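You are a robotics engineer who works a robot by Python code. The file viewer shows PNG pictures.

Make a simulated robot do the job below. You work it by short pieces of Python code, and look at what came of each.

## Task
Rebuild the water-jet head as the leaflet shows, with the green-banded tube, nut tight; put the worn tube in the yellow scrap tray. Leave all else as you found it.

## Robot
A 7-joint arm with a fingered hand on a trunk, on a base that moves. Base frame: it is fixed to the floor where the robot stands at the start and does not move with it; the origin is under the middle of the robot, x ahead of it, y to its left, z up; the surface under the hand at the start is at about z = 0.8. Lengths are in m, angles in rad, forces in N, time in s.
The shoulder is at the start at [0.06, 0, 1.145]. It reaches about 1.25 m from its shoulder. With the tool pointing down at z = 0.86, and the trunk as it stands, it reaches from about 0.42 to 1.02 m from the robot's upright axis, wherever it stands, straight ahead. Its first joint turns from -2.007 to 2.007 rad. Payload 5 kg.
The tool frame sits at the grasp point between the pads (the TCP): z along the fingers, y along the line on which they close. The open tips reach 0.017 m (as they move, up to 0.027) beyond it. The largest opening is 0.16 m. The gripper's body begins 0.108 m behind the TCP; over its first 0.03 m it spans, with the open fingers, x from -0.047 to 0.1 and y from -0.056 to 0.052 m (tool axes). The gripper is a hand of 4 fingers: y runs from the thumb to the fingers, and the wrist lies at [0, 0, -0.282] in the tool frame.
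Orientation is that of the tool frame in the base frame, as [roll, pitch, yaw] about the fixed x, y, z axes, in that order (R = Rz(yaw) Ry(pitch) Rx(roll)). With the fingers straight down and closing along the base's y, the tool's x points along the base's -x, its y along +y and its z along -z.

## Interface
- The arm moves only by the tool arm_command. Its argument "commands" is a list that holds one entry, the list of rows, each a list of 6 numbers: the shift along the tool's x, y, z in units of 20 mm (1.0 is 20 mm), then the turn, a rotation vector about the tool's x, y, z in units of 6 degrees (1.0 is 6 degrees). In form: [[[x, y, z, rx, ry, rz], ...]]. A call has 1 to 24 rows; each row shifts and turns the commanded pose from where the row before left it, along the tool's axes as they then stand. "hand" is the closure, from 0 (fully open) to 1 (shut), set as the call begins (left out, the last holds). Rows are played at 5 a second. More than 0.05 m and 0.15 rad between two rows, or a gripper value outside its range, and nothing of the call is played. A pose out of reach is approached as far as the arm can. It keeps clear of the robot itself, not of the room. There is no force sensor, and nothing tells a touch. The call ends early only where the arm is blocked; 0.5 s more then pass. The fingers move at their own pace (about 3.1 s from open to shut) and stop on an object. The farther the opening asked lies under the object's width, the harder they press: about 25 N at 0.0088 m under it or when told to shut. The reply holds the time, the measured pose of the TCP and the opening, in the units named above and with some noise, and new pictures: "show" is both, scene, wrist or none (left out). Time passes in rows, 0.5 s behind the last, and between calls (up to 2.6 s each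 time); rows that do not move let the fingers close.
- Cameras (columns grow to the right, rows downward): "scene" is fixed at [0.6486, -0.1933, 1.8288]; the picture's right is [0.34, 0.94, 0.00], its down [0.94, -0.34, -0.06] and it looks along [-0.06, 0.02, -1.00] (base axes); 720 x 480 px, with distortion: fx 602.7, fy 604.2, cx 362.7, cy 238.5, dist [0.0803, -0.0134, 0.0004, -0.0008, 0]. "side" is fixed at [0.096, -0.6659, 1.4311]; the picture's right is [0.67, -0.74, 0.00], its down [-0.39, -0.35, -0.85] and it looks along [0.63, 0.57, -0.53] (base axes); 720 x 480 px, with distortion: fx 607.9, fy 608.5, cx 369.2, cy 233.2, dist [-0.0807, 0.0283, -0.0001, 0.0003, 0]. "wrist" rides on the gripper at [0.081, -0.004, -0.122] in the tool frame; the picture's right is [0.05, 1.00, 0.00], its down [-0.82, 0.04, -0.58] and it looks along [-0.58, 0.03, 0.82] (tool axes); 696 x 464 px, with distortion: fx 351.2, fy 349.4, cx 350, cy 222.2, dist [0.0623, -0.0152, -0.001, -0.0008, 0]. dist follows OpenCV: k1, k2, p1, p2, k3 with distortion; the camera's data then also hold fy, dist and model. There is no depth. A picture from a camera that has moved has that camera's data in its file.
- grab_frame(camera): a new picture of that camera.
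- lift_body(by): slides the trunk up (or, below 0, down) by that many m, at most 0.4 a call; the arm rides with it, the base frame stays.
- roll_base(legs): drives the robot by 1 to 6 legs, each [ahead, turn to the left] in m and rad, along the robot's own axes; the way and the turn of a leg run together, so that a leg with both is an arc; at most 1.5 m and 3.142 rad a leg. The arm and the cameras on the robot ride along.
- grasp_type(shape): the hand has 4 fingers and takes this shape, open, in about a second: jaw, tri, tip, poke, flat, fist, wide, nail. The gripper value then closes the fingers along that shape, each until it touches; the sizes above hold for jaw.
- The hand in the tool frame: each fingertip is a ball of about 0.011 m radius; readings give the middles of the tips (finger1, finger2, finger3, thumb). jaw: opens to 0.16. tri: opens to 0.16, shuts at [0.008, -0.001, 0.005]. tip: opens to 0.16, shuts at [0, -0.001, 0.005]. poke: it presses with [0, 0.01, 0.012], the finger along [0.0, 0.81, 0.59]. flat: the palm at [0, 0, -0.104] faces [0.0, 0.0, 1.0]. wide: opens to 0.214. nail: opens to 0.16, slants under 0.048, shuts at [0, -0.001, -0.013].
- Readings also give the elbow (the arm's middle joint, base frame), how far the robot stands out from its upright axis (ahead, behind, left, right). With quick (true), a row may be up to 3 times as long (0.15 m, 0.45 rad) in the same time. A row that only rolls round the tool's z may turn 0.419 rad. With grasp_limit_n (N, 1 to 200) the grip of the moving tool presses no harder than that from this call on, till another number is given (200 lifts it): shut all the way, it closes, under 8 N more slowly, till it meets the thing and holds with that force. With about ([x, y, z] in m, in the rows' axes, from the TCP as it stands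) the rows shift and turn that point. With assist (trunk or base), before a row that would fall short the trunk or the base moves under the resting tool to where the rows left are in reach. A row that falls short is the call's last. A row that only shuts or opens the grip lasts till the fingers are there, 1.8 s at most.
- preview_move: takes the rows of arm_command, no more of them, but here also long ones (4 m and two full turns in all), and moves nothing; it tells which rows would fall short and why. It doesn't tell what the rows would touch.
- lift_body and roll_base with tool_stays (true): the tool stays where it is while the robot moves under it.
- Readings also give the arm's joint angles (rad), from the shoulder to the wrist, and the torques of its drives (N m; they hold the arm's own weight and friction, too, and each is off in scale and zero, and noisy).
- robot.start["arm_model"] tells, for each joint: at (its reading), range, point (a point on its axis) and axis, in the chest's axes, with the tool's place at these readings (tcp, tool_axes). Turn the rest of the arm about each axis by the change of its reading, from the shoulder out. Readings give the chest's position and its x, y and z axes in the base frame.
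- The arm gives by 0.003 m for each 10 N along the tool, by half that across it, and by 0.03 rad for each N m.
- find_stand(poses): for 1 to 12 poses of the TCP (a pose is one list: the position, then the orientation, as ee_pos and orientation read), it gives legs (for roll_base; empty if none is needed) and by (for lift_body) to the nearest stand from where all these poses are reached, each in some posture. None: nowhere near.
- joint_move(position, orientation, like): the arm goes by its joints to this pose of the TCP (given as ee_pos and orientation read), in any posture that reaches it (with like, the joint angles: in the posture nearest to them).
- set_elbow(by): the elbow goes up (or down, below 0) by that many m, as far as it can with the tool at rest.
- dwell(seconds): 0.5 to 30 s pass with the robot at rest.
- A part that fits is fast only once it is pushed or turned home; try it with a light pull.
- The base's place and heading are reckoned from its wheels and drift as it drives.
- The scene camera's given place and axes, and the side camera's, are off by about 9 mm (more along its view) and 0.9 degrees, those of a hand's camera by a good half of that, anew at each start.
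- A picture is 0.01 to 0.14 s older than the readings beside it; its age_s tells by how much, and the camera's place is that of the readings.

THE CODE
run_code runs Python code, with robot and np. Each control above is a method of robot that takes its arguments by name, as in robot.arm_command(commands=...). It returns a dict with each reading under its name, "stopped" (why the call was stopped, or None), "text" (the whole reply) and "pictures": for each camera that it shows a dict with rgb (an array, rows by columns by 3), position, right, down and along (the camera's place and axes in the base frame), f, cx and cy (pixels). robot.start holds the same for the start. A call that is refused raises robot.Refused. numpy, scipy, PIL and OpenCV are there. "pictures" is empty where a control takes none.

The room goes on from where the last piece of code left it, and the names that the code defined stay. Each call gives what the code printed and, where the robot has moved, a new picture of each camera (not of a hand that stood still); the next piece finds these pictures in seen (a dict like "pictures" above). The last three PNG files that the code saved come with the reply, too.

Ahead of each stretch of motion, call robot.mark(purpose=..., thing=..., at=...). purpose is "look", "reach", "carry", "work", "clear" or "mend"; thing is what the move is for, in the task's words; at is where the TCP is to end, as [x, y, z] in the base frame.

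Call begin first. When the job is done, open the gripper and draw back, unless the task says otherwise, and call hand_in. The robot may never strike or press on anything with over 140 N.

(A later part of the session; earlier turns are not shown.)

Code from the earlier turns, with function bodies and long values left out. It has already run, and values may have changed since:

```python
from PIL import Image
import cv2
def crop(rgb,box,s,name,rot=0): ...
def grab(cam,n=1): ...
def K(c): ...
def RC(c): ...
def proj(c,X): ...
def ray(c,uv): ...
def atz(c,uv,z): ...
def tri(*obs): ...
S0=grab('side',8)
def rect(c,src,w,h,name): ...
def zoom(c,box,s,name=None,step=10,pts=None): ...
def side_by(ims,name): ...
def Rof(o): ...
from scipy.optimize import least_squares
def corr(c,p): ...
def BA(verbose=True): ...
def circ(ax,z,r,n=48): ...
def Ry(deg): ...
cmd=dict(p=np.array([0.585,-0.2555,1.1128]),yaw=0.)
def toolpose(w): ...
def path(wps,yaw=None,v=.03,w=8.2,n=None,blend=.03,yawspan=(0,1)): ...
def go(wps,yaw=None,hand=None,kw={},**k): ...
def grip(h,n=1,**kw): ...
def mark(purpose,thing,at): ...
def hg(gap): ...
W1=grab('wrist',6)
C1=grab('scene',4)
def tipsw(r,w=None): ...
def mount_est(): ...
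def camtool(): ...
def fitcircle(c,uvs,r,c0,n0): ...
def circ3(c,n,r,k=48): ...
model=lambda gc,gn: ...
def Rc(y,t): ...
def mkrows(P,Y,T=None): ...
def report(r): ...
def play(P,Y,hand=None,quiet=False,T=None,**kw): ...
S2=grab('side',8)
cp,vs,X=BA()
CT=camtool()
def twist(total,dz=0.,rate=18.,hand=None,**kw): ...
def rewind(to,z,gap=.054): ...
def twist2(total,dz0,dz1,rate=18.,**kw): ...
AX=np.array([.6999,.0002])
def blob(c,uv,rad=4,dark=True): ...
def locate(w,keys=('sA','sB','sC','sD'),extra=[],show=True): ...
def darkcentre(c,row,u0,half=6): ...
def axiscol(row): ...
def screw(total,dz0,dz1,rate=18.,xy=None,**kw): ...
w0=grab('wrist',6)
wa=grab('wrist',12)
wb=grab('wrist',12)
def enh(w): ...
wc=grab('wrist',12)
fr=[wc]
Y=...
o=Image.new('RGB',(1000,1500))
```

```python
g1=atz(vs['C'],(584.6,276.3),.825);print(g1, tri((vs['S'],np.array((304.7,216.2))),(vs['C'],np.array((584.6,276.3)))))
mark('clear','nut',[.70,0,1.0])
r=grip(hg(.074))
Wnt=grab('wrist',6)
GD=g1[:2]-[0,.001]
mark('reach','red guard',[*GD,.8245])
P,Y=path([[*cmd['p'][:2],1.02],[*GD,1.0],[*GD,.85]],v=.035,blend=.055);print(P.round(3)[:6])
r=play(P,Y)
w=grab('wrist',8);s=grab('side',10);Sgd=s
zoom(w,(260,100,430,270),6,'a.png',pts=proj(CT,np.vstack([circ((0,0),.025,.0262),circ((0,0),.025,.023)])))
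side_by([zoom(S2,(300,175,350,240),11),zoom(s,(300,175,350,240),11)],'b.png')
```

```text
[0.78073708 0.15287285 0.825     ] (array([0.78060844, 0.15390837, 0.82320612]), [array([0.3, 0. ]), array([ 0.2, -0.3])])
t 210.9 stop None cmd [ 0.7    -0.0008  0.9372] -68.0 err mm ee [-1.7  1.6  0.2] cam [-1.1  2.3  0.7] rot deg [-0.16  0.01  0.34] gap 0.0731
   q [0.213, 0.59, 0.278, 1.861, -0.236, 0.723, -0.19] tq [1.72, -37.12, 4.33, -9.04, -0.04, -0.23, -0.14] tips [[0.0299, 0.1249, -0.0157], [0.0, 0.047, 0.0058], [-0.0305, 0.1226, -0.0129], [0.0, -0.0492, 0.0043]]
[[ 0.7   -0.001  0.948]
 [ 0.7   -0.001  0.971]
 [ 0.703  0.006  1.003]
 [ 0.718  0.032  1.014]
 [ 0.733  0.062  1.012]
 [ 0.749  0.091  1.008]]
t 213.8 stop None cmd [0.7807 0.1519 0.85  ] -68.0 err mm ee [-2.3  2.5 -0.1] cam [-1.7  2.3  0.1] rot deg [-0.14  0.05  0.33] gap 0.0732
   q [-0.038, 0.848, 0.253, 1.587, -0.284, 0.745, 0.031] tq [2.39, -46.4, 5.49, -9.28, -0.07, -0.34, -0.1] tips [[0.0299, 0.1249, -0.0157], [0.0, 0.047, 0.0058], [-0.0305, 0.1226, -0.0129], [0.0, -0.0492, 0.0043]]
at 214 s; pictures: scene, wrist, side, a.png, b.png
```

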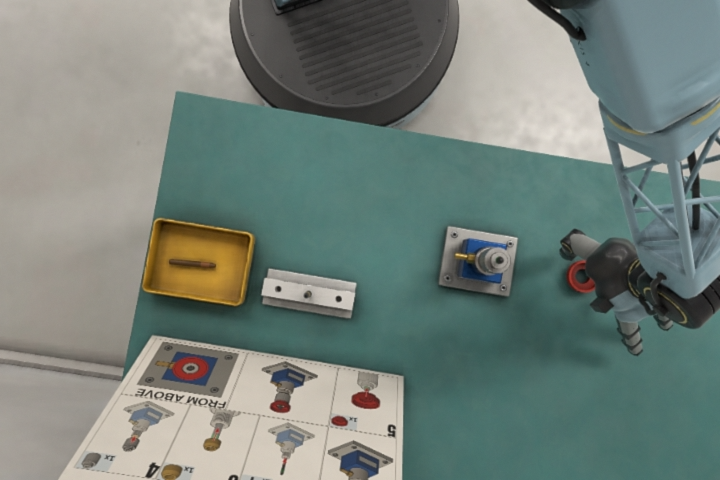

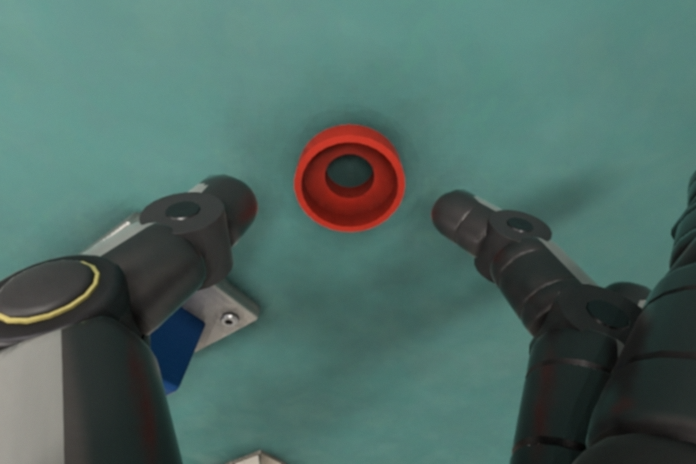

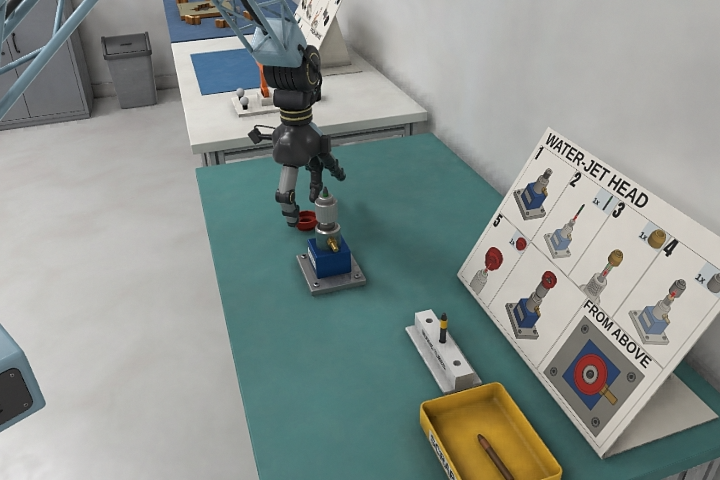

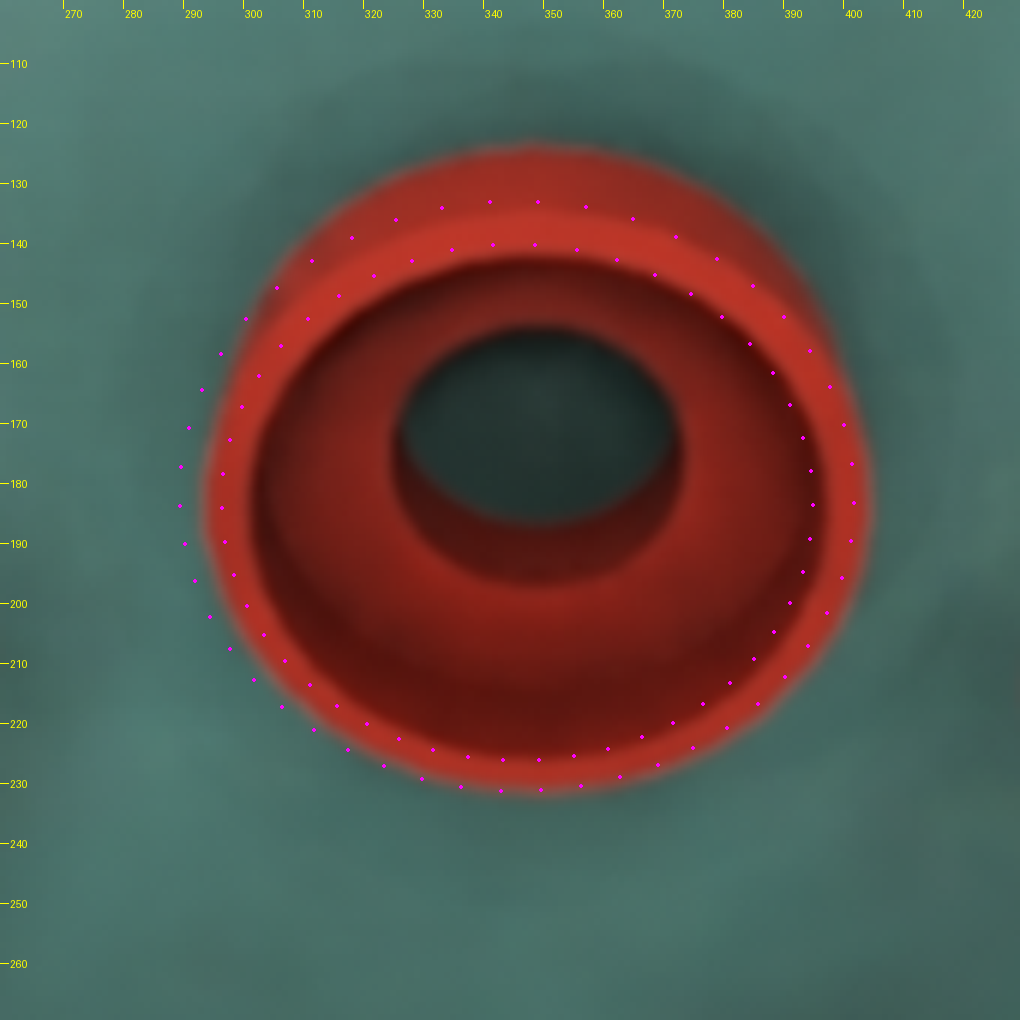

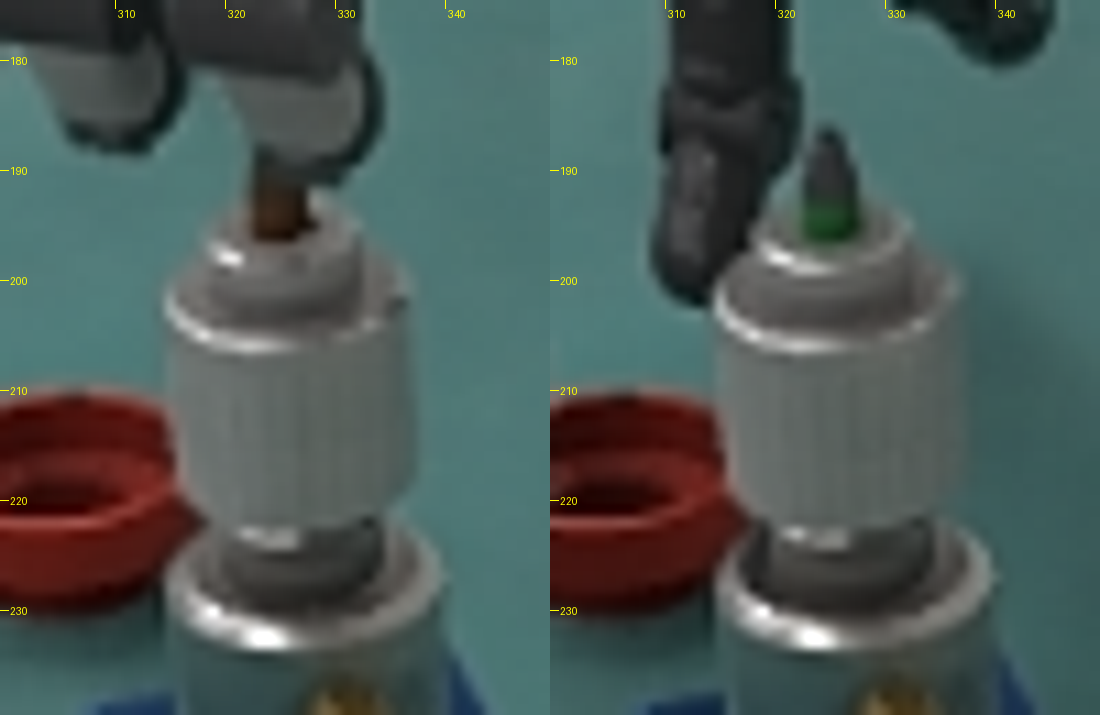

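```python
def rimpts(w,c0,rr):
    im=w['rgb'].astype(np.float32);red=im[...,0]-im[...,1]
    out=[]
    for a in np.radians(np.arange(10,171,10)):
        t=np.arange(rr-9,rr+9,.1);xs=c0[0]+t*np.cos(a);ys=c0[1]+t*np.sin(a)*.86
        v=cv2.remap(red,xs[None].astype(np.float32),ys[None].astype(np.float32),cv2.INTER_LINEAR)[0]
        th=(v.max()+v[-5:].mean())/2;i=np.where(v>th)[0].max();out.append((xs[i],ys[i]))
    return out
def fitflat(c,uvs,r=None,z=None):
    def res(x):
        zz=x[2] if z is None else z;rr=x[2] if r is None else r
        Q=np.array([atz(c,np.array(u),zz) for u in uvs]);return (np.linalg.norm(Q[:,:2]-x[:2],axis=1)-rr)*1000
    s=least_squares(res,[0,0,.026],x_scale=.001);return s.x,np.abs(s.fun).max()
rp1=rimpts(W1,(343.3,165),51);print('W1 (rim 45.3 mm under TCP):',fitflat(CT,rp1,z=.0453))
rp=rimpts(w,(349,183.5),56);print('now, z given',fitflat(CT,rp,z=.0255),'r given',fitflat(CT,rp,r=fitflat(CT,rp1,z=.0453)[0][2]))
```

```text
W1 (rim 45.3 mm under TCP): (array([ 0.00003819, -0.00120884,  0.02624554]), 0.04869142947666605)
now, z given (array([-0.00067458,  0.00161852,  0.02594496]), 0.17056732040180225) r given (array([-0.00162648,  0.00168208,  0.0271725 ]), 0.17267044127617856)
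at 214 s; pictures: none, as the robot has not moved
```

```python
tg=cmd['p']+Ry(cmd['yaw'])@np.array([-.0011,.002,.027])
r=go([tg],hand=hg(.064),v=.009)
r=grip(1.0,n=3)
wq0=grab('wrist',6)
rp=rimpts(wq0,(345,215),64);print('held',fitflat(CT,rp,r=.0262))
mark('carry','red guard',[.70,0,.969])
r=play(cmd['p']+np.outer(np.cumsum([.002,.005,.008]),[0,0,1]),np.full(3,cmd['yaw']))
wq1=grab('wrist',6)
side_by([zoom(wq0,(265,135,425,285),5),zoom(wq1,(265,135,425,285),5)],'a.png')
```

```text
t 215.4 stop None cmd [0.783  0.1516 0.823 ] -68.0 err mm ee [-1.5  1.5 -0.4] cam [-1.4  1.1  0.6] rot deg [-0.14  0.09  0.31] gap 0.0633
   q [-0.045, 0.888, 0.243, 1.576, -0.291, 0.714, 0.035] tq [2.46, -46.23, 5.36, -9.09, -0.02, -0.36, -0.13] tips [[0.0299, 0.1249, -0.0157], [-0.0007, 0.0414, 0.0059], [-0.0302, 0.1249, -0.0154], [0.0005, -0.045, 0.0042]]
t 217.3 stop None cmd [0.783  0.1516 0.823 ] -68.0 err mm ee [-1.6  1.5 -0.3] cam [-1.6  1.2  0.6] rot deg [-0.14  0.08  0.31] gap 0.046
   q [-0.045, 0.888, 0.243, 1.576, -0.291, 0.712, 0.035] tq [2.52, -46.21, 5.53, -9.04, 0.05, -0.32, -0.15] tips [[0.0313, 0.1034, -0.0005], [0.0001, 0.0319, 0.0057], [-0.0304, 0.1048, -0.0001], [0.0003, -0.0353, 0.0042]]
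held (array([-0.00053185, -0.00043559, -0.00018828]), 0.3291095140139262)
t 218.4 stop None cmd [0.783  0.1516 0.838 ] -68.0 err mm ee [-0.5  0.3  0.1] cam [-1.9  1.3  0.9] rot deg [-0.16  0.06  0.35] gap 0.046
   q [-0.042, 0.866, 0.246, 1.58, -0.286, 0.733, 0.03] tq [2.22, -45.76, 5.44, -9.55, 0.1, -0.13, -0.16] tips [[0.0299, 0.094, 0.0037], [0.0001, 0.0319, 0.0057], [-0.0308, 0.096, 0.0042], [0.0003, -0.0353, 0.0042]]
at 218 s; pictures: scene, wrist, side, a.png
```

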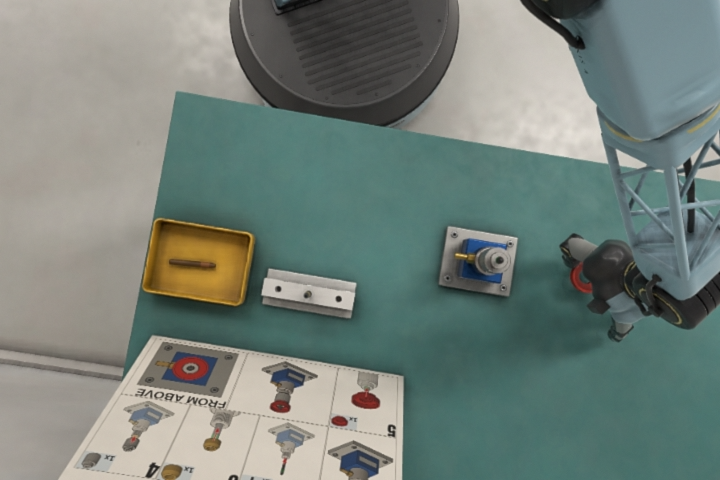

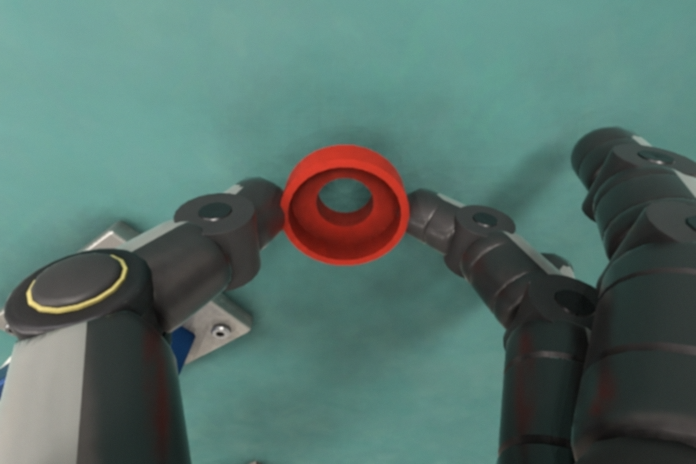

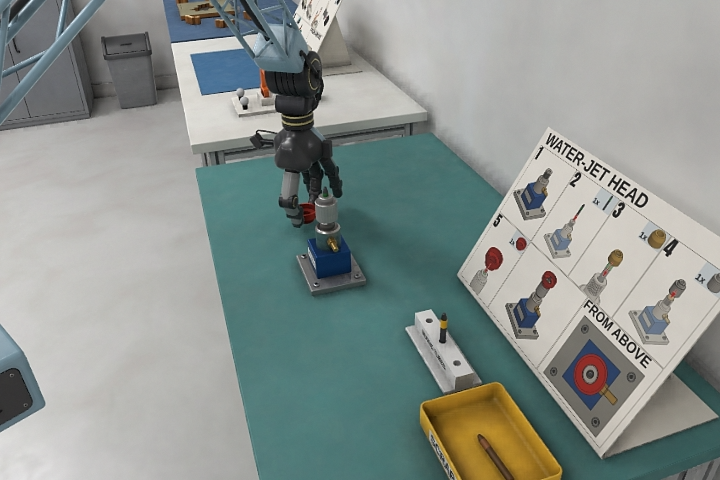

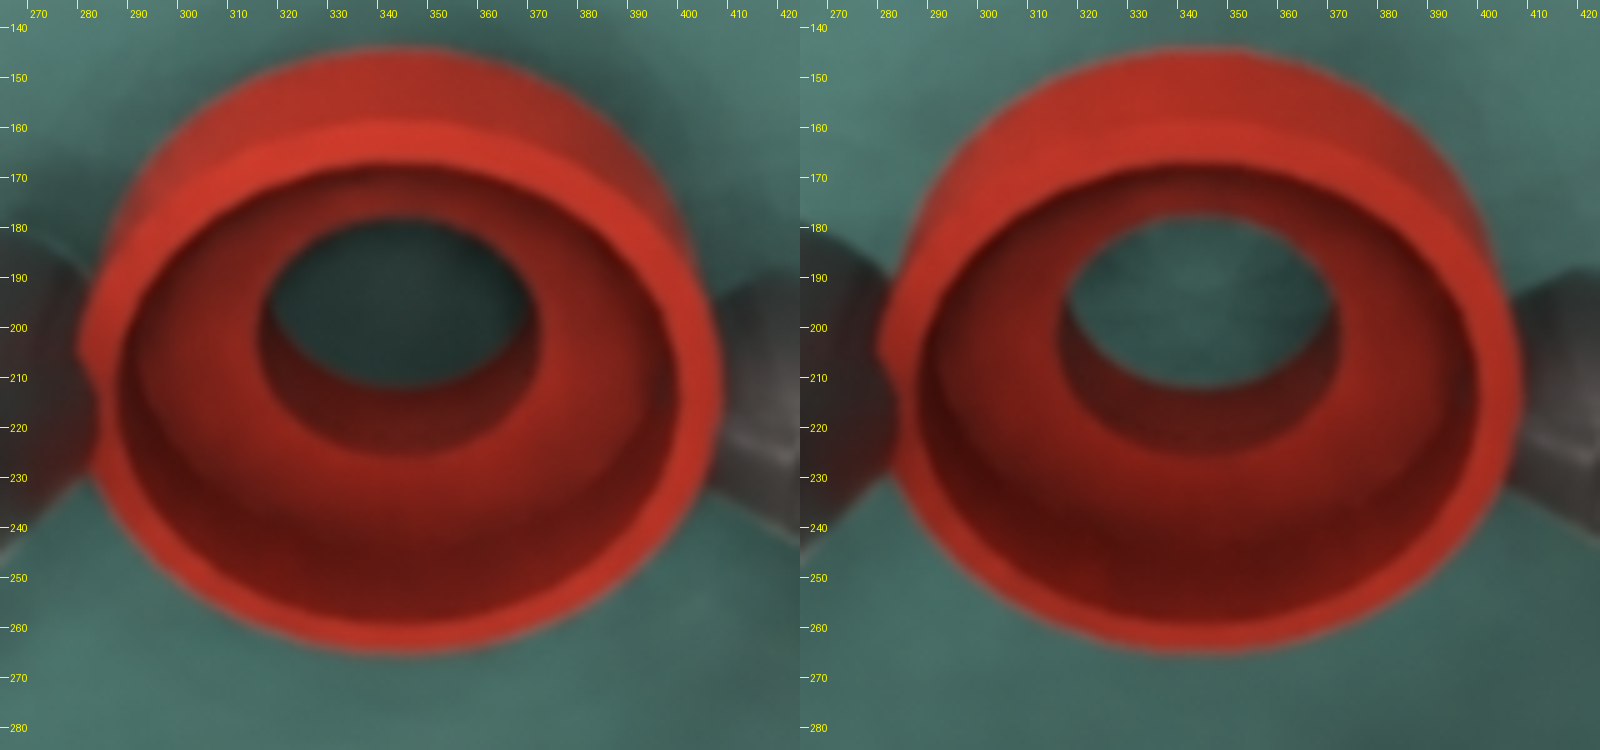

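```python
tg=np.array([.7008,-.0008,.9855])
P,Y=path([[*cmd['p'][:2],1.02],[tg[0],tg[1],1.04],tg],v=.033,blend=.055);print(P.round(3)[-7:])
r=play(P,Y)
w=grab('wrist',8);s=grab('side',12)
c_,p_,R_=locate(w,('sA','sC','sD'));print('axis in tool',R_.T@(np.r_[AX,.956]-p_))
rp=rimpts(w,(345,215),64)[1:-2];print('held',fitflat(CT,rp,r=.0262))
side_by([zoom(s,(295,160,360,235),10),zoom(w,(265,115,425,285),5)],'a.png')
```

```text
[[ 0.757  0.103  1.026]
 [ 0.742  0.075  1.03 ]
 [ 0.727  0.048  1.034]
 [ 0.712  0.02   1.034]
 [ 0.701 -0.     1.017]
 [ 0.701 -0.001  0.996]
 [ 0.701 -0.001  0.986]]
t 221.6 stop None cmd [ 0.7008 -0.0008  0.9855] -68.0 err mm ee [-0.2  0.4  2.2] cam [0.2 0.1 1.9] rot deg [-0.11  0.1   0.28] gap 0.046
   q [0.227, 0.525, 0.293, 1.836, -0.204, 0.81, -0.218] tq [1.82, -37.25, 4.05, -9.72, -0.11, -0.26, -0.12] tips [[0.0299, 0.094, 0.0037], [0.0001, 0.0319, 0.0057], [-0.0308, 0.096, 0.0042], [0.0003, -0.0353, 0.0042]]
tool [ 0.7002 -0.0007  0.9862] minus cmd [-0.6  0.1  0.7] res [array([ 0.1, -0.1]), array([-0.2,  0.2]), array([ 0. , -0.2])]
axis in tool [0.00093342 0.00015781 0.03021389]
held (array([ 0.00007036, -0.00050749, -0.0007614 ]), 0.08100972535486986)
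at 222 s; pictures: scene, wrist, side, a.png
```

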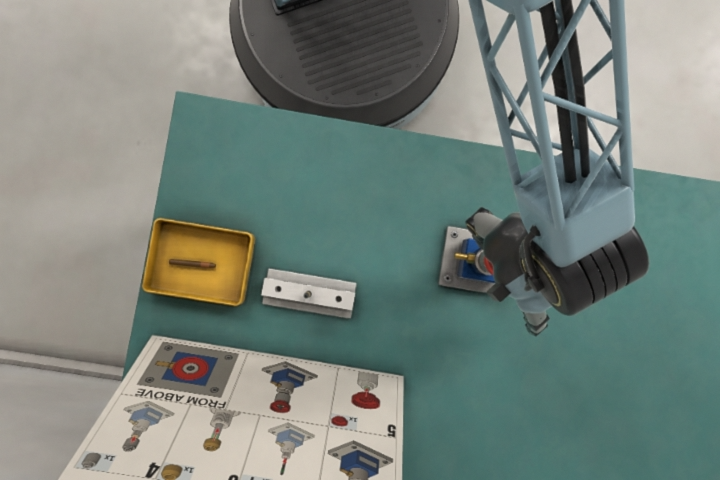

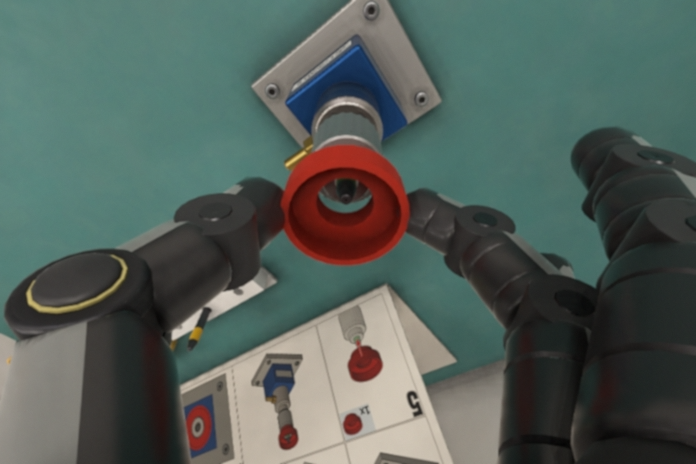

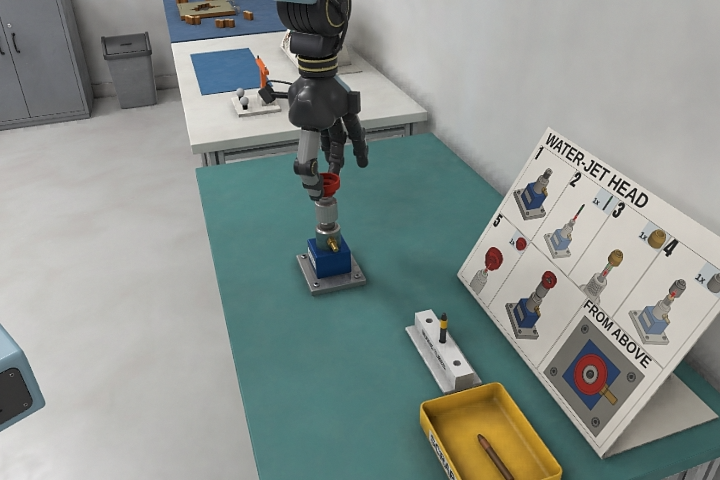

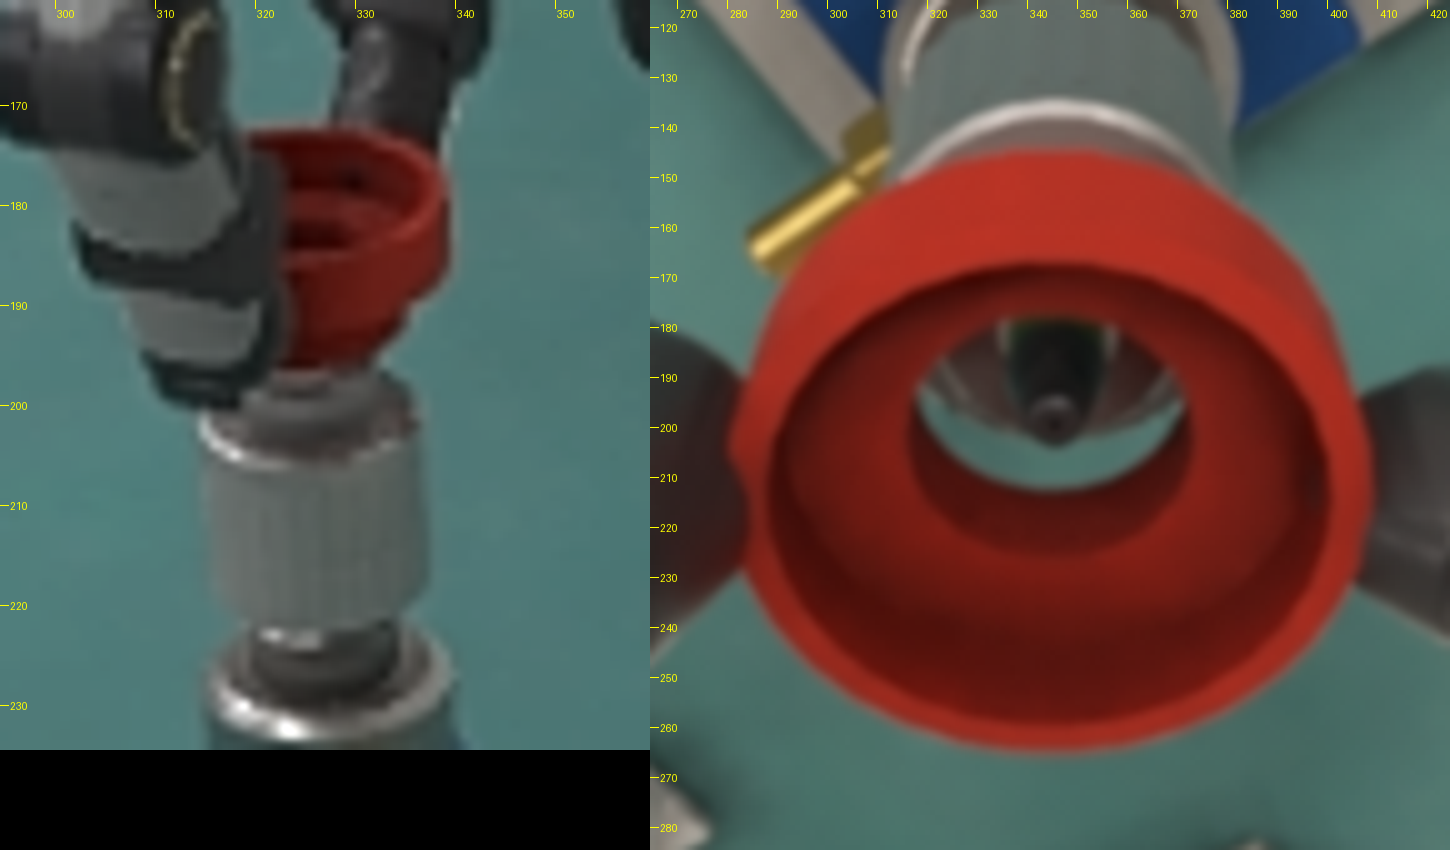

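```python
mark('work','red guard',[.701,0,.966])
p0=cmd['p']+Ry(cmd['yaw'])@np.array([.0004,.0005,0])
zs=np.cumsum([.001,.002,.003,.002,.002,.002])
r=play(p0-np.outer(zs,[0,0,1]),np.full(len(zs),cmd['yaw']))
w=grab('wrist',8);s=grab('side',12)
c_,p_,R_=locate(w,('sA','sC','sD'));print('axis in tool',R_.T@(np.r_[AX,.956]-p_))
rp=rimpts(w,(345,215),64)[1:-2];print('held',fitflat(CT,rp,r=.0262))
side_by([zoom(s,(295,160,360,235),10),zoom(w,(265,115,425,285),5)],'a.png')
```

```text
t 223.1 stop None cmd [ 0.7011 -0.0002  0.9735] -68.0 err mm ee [-0.6  1.1  1. ] cam [0.2 0.1 1.8] rot deg [-0.26  0.02  0.35] gap 0.046
   q [0.22, 0.541, 0.286, 1.843, -0.211, 0.787, -0.211] tq [1.61, -35.95, 4.73, -9.56, 0.12, -0.44, -0.14] tips [[0.0299, 0.094, 0.0037], [0.0001, 0.0319, 0.0057], [-0.0308, 0.096, 0.0042], [0.0003, -0.0353, 0.0042]]
tool [0.7004 0.0007 0.9739] minus cmd [-0.7  1.   0.4] res [array([ 0. , -0.3]), array([-0.1,  0.5]), array([ 0. , -0.2])]
axis in tool [-0.00021123 -0.00067261  0.01789579]
held (array([-0.00262161, -0.00037107,  0.00114589]), 0.08909142957134325)
at 223 s; pictures: scene, wrist, side, a.png
```

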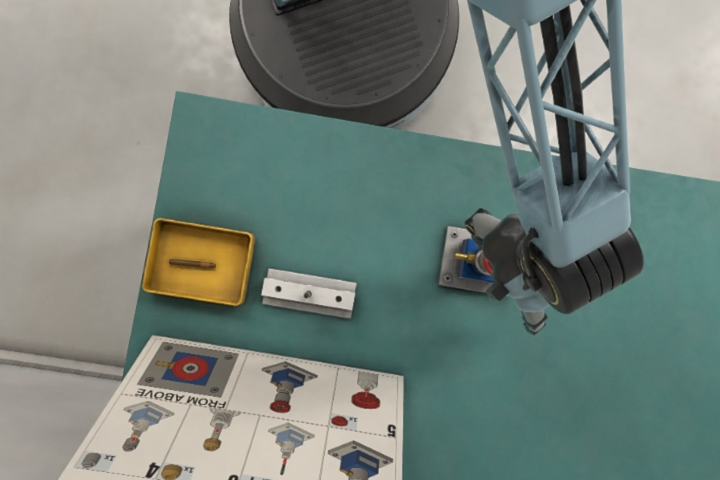

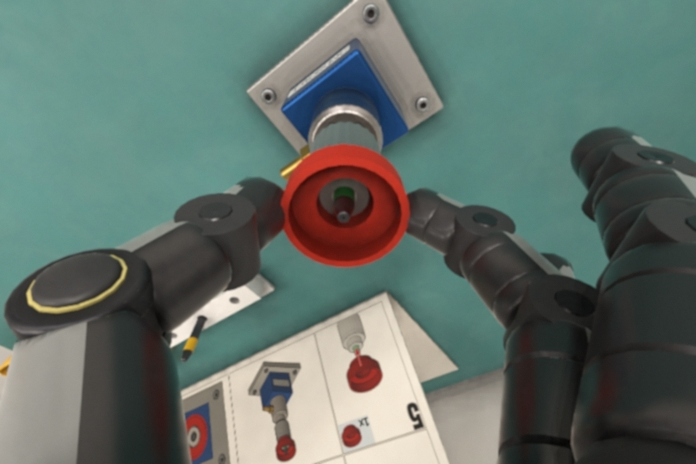

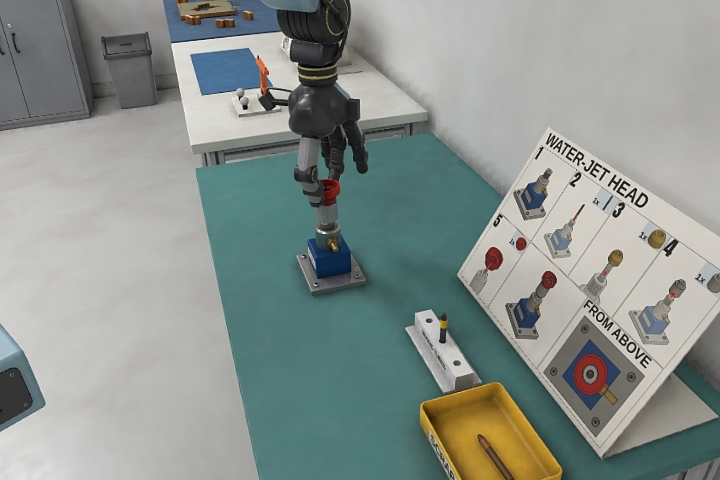

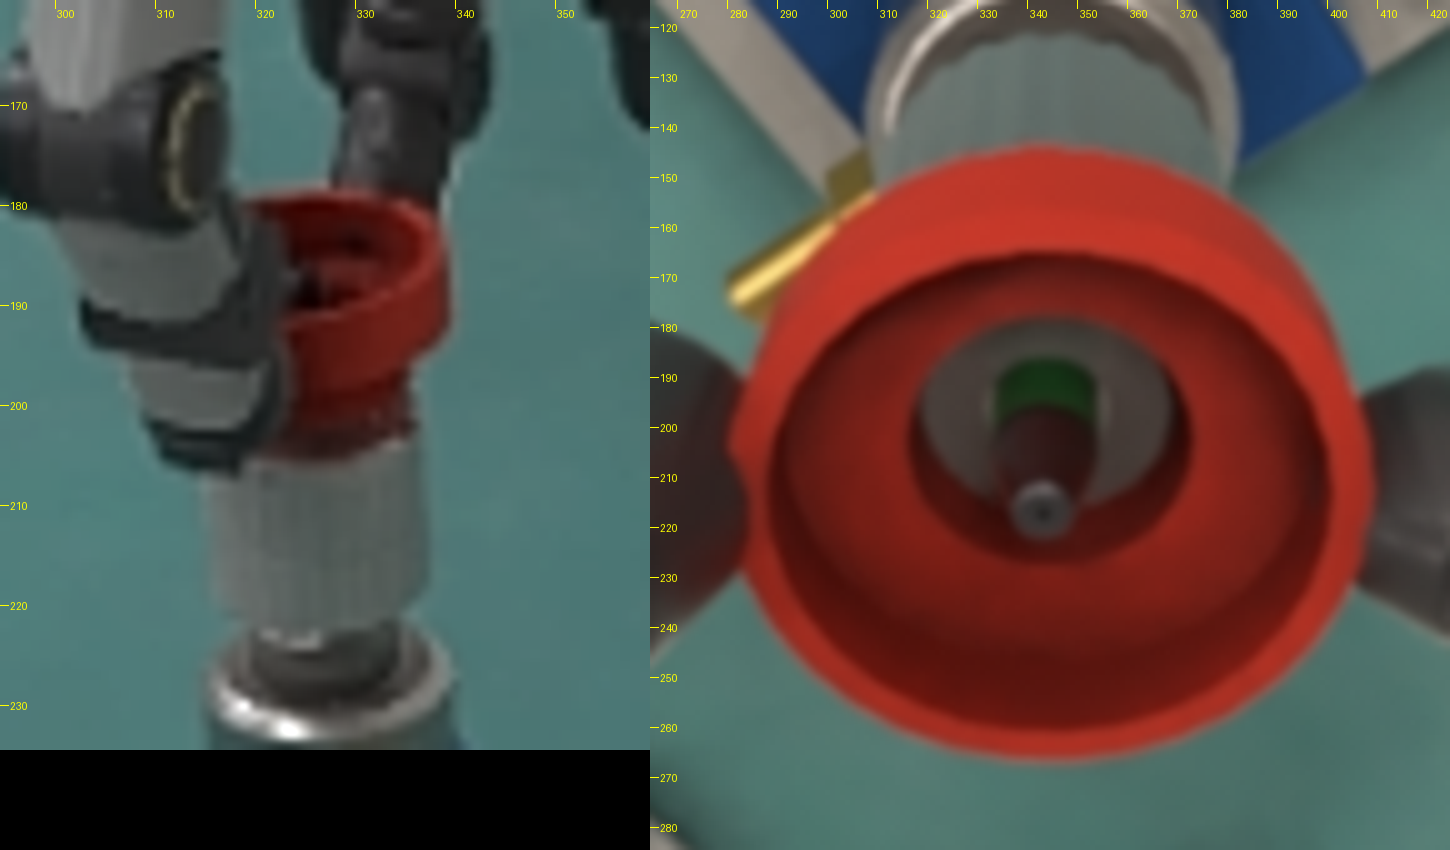

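```python
p0=cmd['p']+Ry(cmd['yaw'])@np.array([-.0005,-.0004,0])
zs=np.cumsum([.001,.002,.002,.002,.0015,.001])
r=play(p0-np.outer(zs,[0,0,1]),np.full(len(zs),cmd['yaw']))
w=grab('wrist',8);s=grab('side',12)
c_,p_,R_=locate(w,('sA','sC','sD'));print('axis in tool',R_.T@(np.r_[AX,.956]-p_))
rp=rimpts(w,(345,217),64)[1:-2];print('held',fitflat(CT,rp,r=.0262))
side_by([zoom(S0,(300,170,350,235),8),zoom(s,(300,170,350,235),8),zoom(w,(265,115,425,285),5)],'a.png')
```

```text
t 224.3 stop None cmd [ 0.7009 -0.0009  0.964 ] -68.0 err mm ee [-0.1  0.7  4.7] cam [0.5 0.7 6.3] rot deg [-0.11 -0.12  0.34] gap 0.0457
   q [0.22, 0.548, 0.283, 1.847, -0.215, 0.773, -0.211] tq [1.71, -29.32, 4.75, -4.99, 0.34, -0.18, -0.13] tips [[0.0299, 0.094, 0.0037], [0.0001, 0.0319, 0.0057], [-0.0308, 0.096, 0.0042], [0.0002, -0.0367, 0.0025]]
tool [ 0.7005 -0.0008  0.9688] minus cmd [-0.4  0.1  4.8] res [array([ 0.1, -0.3]), array([-0.2,  0.4]), array([ 0. , -0.2])]
axis in tool [ 0.0011535  -0.00021683  0.01283425]
held (array([-0.00021223, -0.00024855, -0.00136208]), 0.0767805676774834)
at 224 s; pictures: scene, wrist, side, a.png
```

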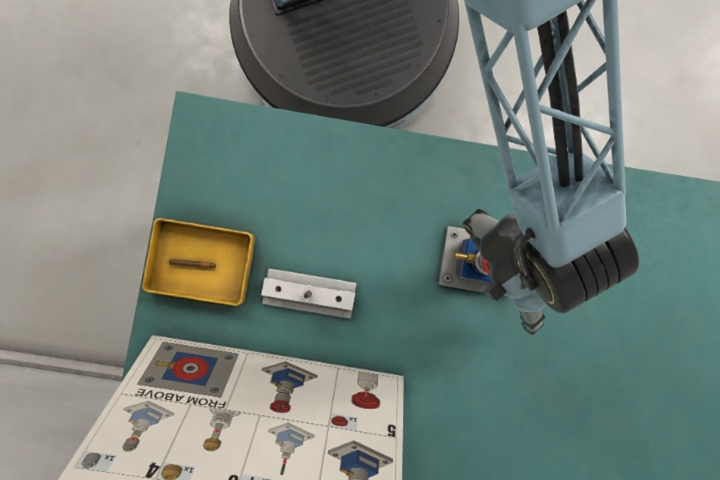

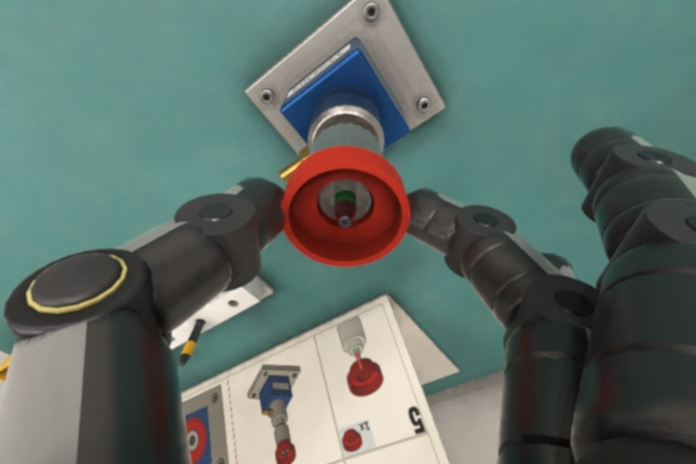

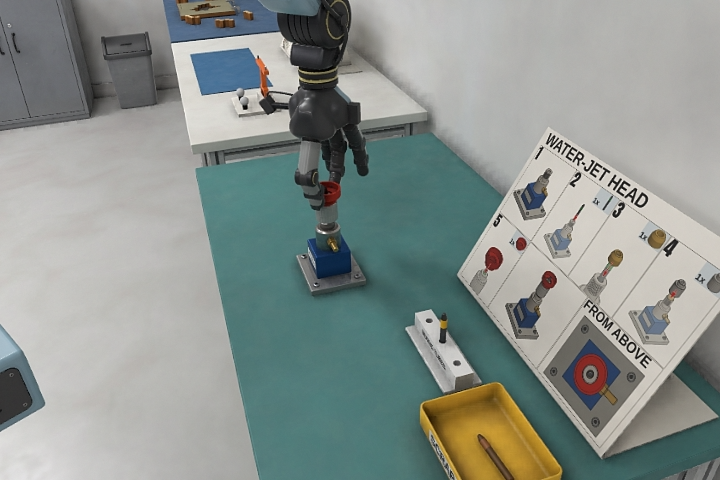

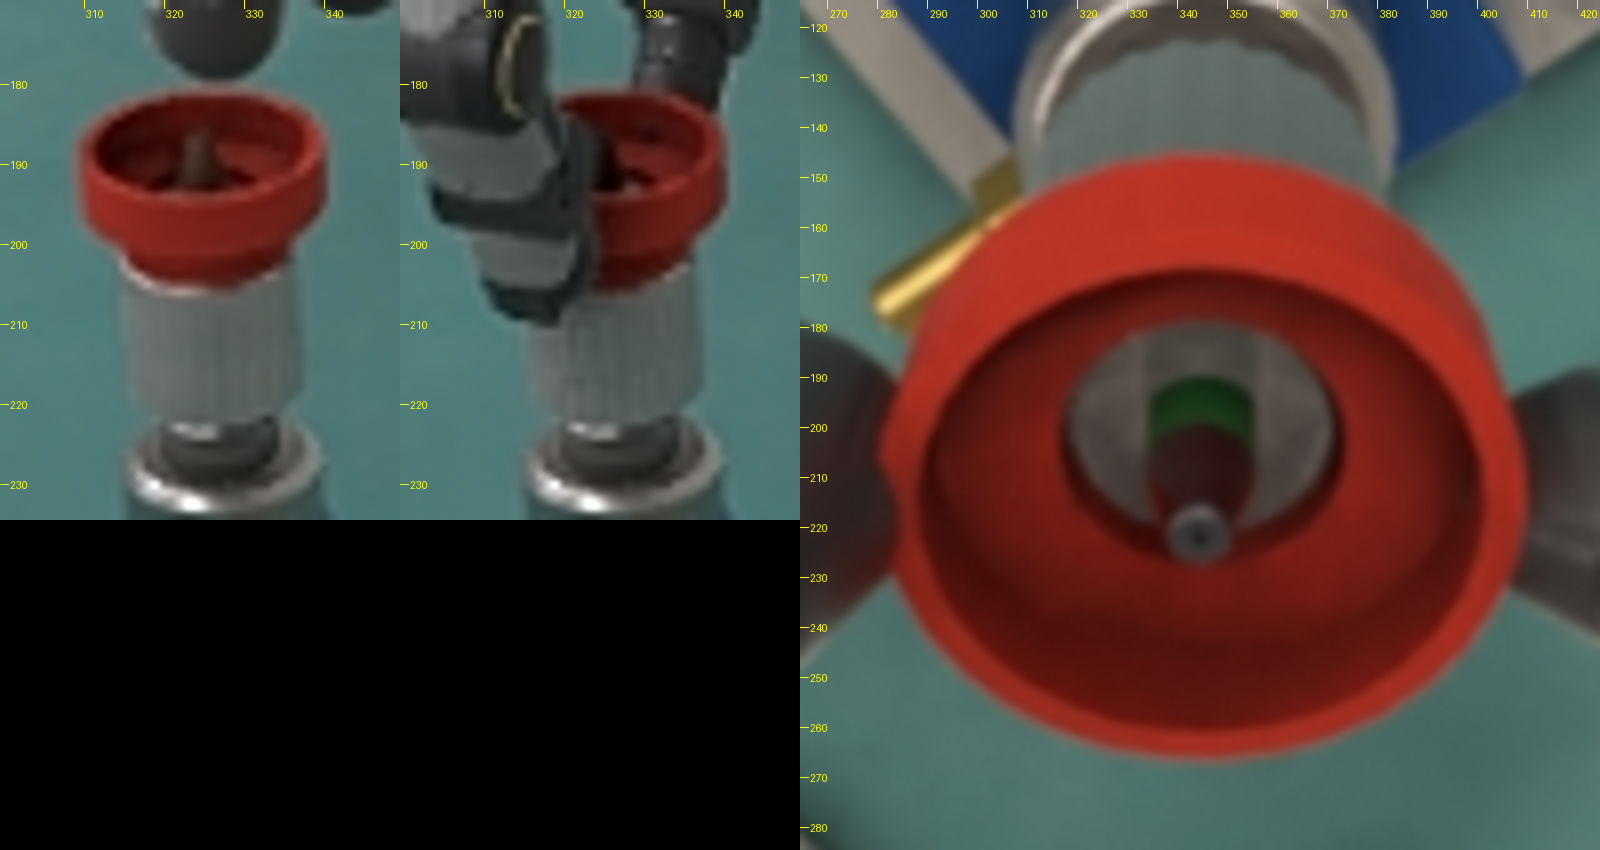

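```python
w0=w;s0=s
p0=cmd['p'].copy()
r=play(p0+np.outer(np.cumsum([.002,.002,.002,.0012]),[0,0,1]),np.full(4,cmd['yaw']))
w=grab('wrist',8);s=grab('side',12)
c_,p_,R_=locate(w,('sA','sC','sD'))
rp=rimpts(w,(345,217),64)[1:-2];print('held',fitflat(CT,rp,r=.0262))
side_by([zoom(s0,(300,170,350,235),7),zoom(s,(300,170,350,235),7),zoom(w0,(300,150,390,275),5),zoom(w,(300,150,390,275),5)],'a.png')
```

```text
t 225.2 stop None cmd [ 0.7009 -0.0009  0.9712] -68.0 err mm ee [-0.6 -0.2 -1.1] cam [-0.1 -0.9 -0.4] rot deg [-0.15 -0.08  0.22] gap 0.0457
   q [0.22, 0.545, 0.284, 1.847, -0.213, 0.777, -0.211] tq [0.86, -38.71, 7.36, -9.84, 0.71, 0.26, -0.19] tips [[0.0299, 0.094, 0.0037], [0.0001, 0.0319, 0.0057], [-0.0308, 0.096, 0.0042], [0.0002, -0.0367, 0.0025]]
tool [ 0.7002 -0.0007  0.9692] minus cmd [-0.7  0.2 -2. ] res [array([ 0.1, -0.1]), array([-0.2,  0.3]), array([ 0.1, -0.3])]
held (array([-0.00070575, -0.00024913, -0.0003797 ]), 0.08986611304271155)
at 225 s; pictures: scene, wrist, side, a.png
```

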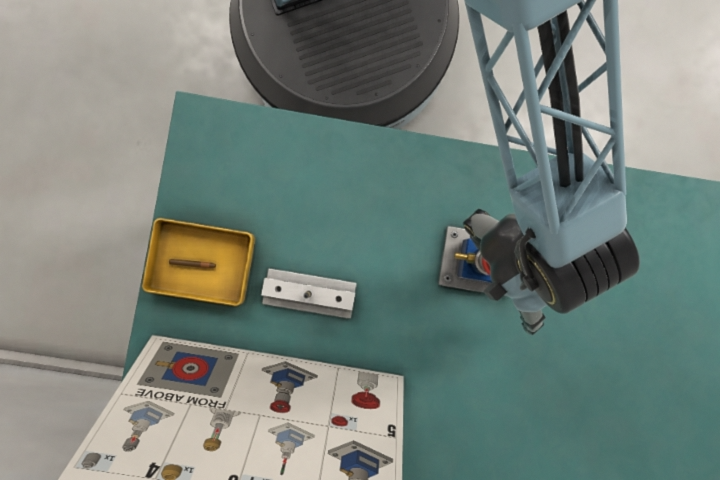

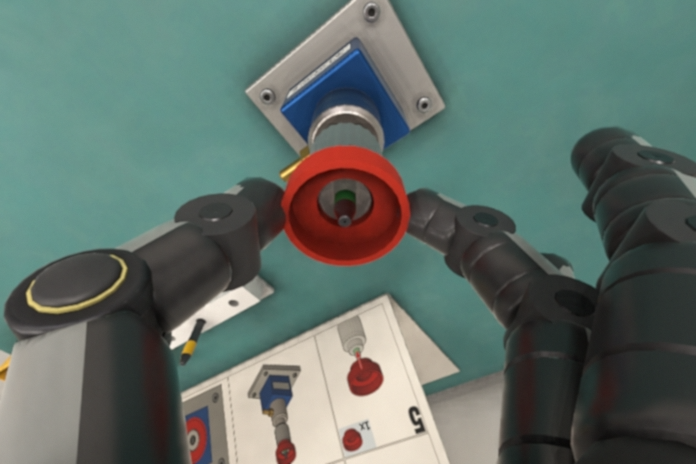

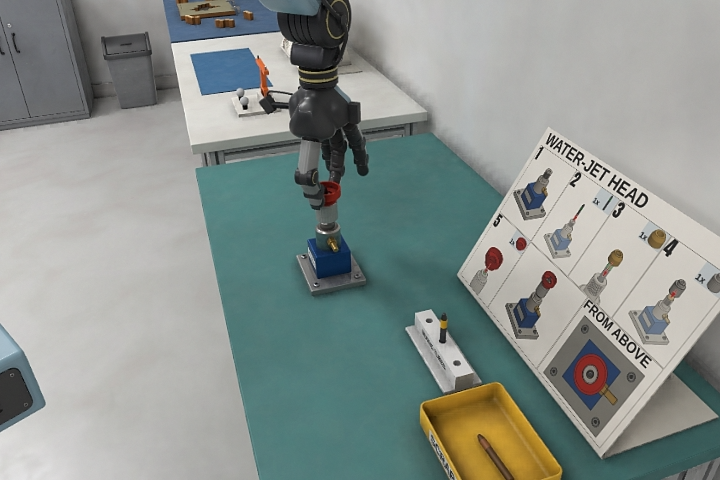

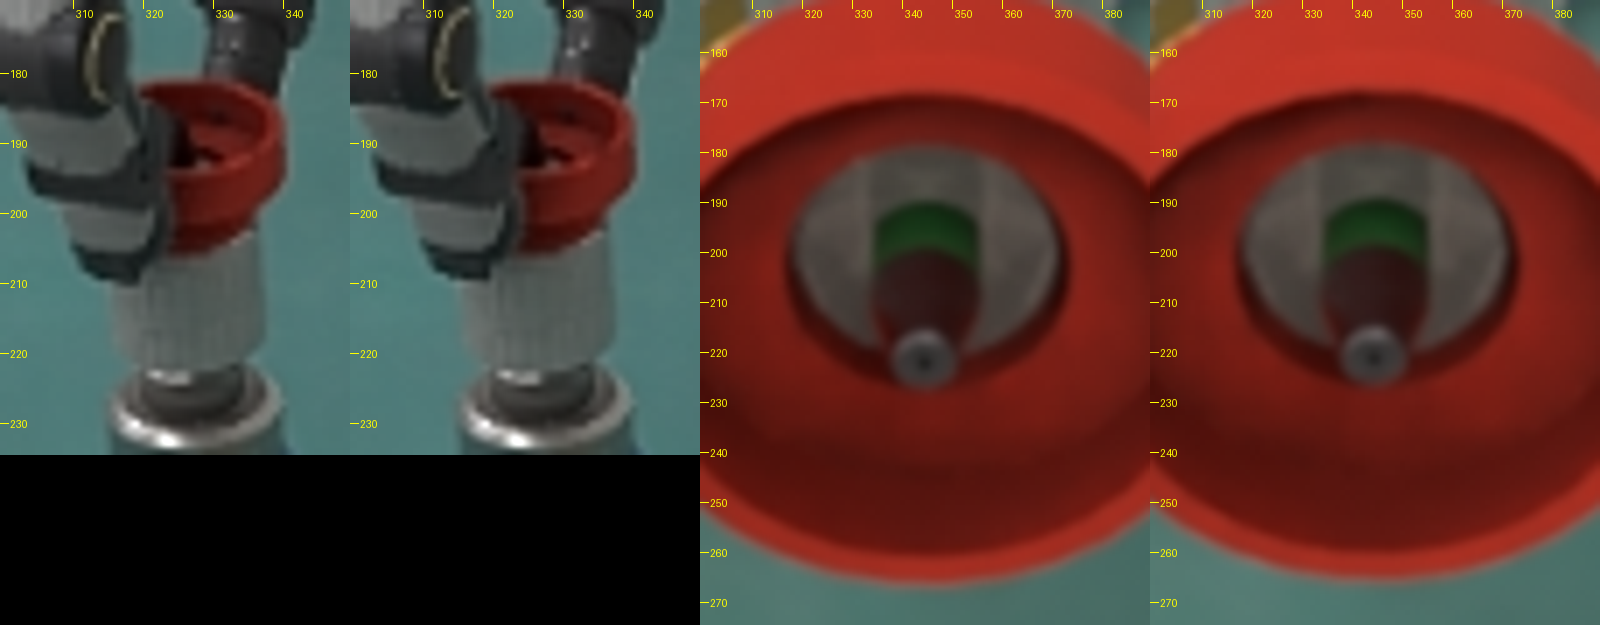

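```python
mark('clear','red guard',[.60,-.12,1.12])
r=grip(hg(.075),quiet=True)
r=go([[*cmd['p'][:2],1.08],[.60,-.12,1.12]],hand=0.0,v=.035,blend=.06)
s=grab('side',12);c=grab('scene',8)
side_by([zoom(S0,(290,170,375,300),7),zoom(s,(290,170,375,300),7)],'a.png')
side_by([zoom(C1,(130,205,370,330),4,step=20),zoom(c,(130,205,370,330),4,step=20)],'b.png')
d=np.abs(s['rgb'].astype(int)-S0['rgb'].astype(int)).max(2)
Image.fromarray(np.clip(d*3,0,255).astype(np.uint8)).resize((1440,960)).save('c.png')
```

```text
t 229.2 stop None cmd [ 0.6  -0.12  1.12] -68.0 err mm ee [0.  0.5 0.9] cam [-0.1  1.3  1.7] rot deg [-0.07 -0.12  0.34] gap 0.16
   q [0.456, 0.216, 0.271, 1.955, -0.07, 0.977, -0.541] tq [2.23, -24.9, 2.98, -11.86, -0.02, -0.11, -0.16] tips [[0.0295, 0.1242, -0.0141], [-0.0004, 0.0906, 0.0066], [-0.0298, 0.1239, -0.0152], [-0.0007, -0.0932, 0.0044]]
at 229 s; pictures: scene, wrist, side, a.png, b.png, c.png
```

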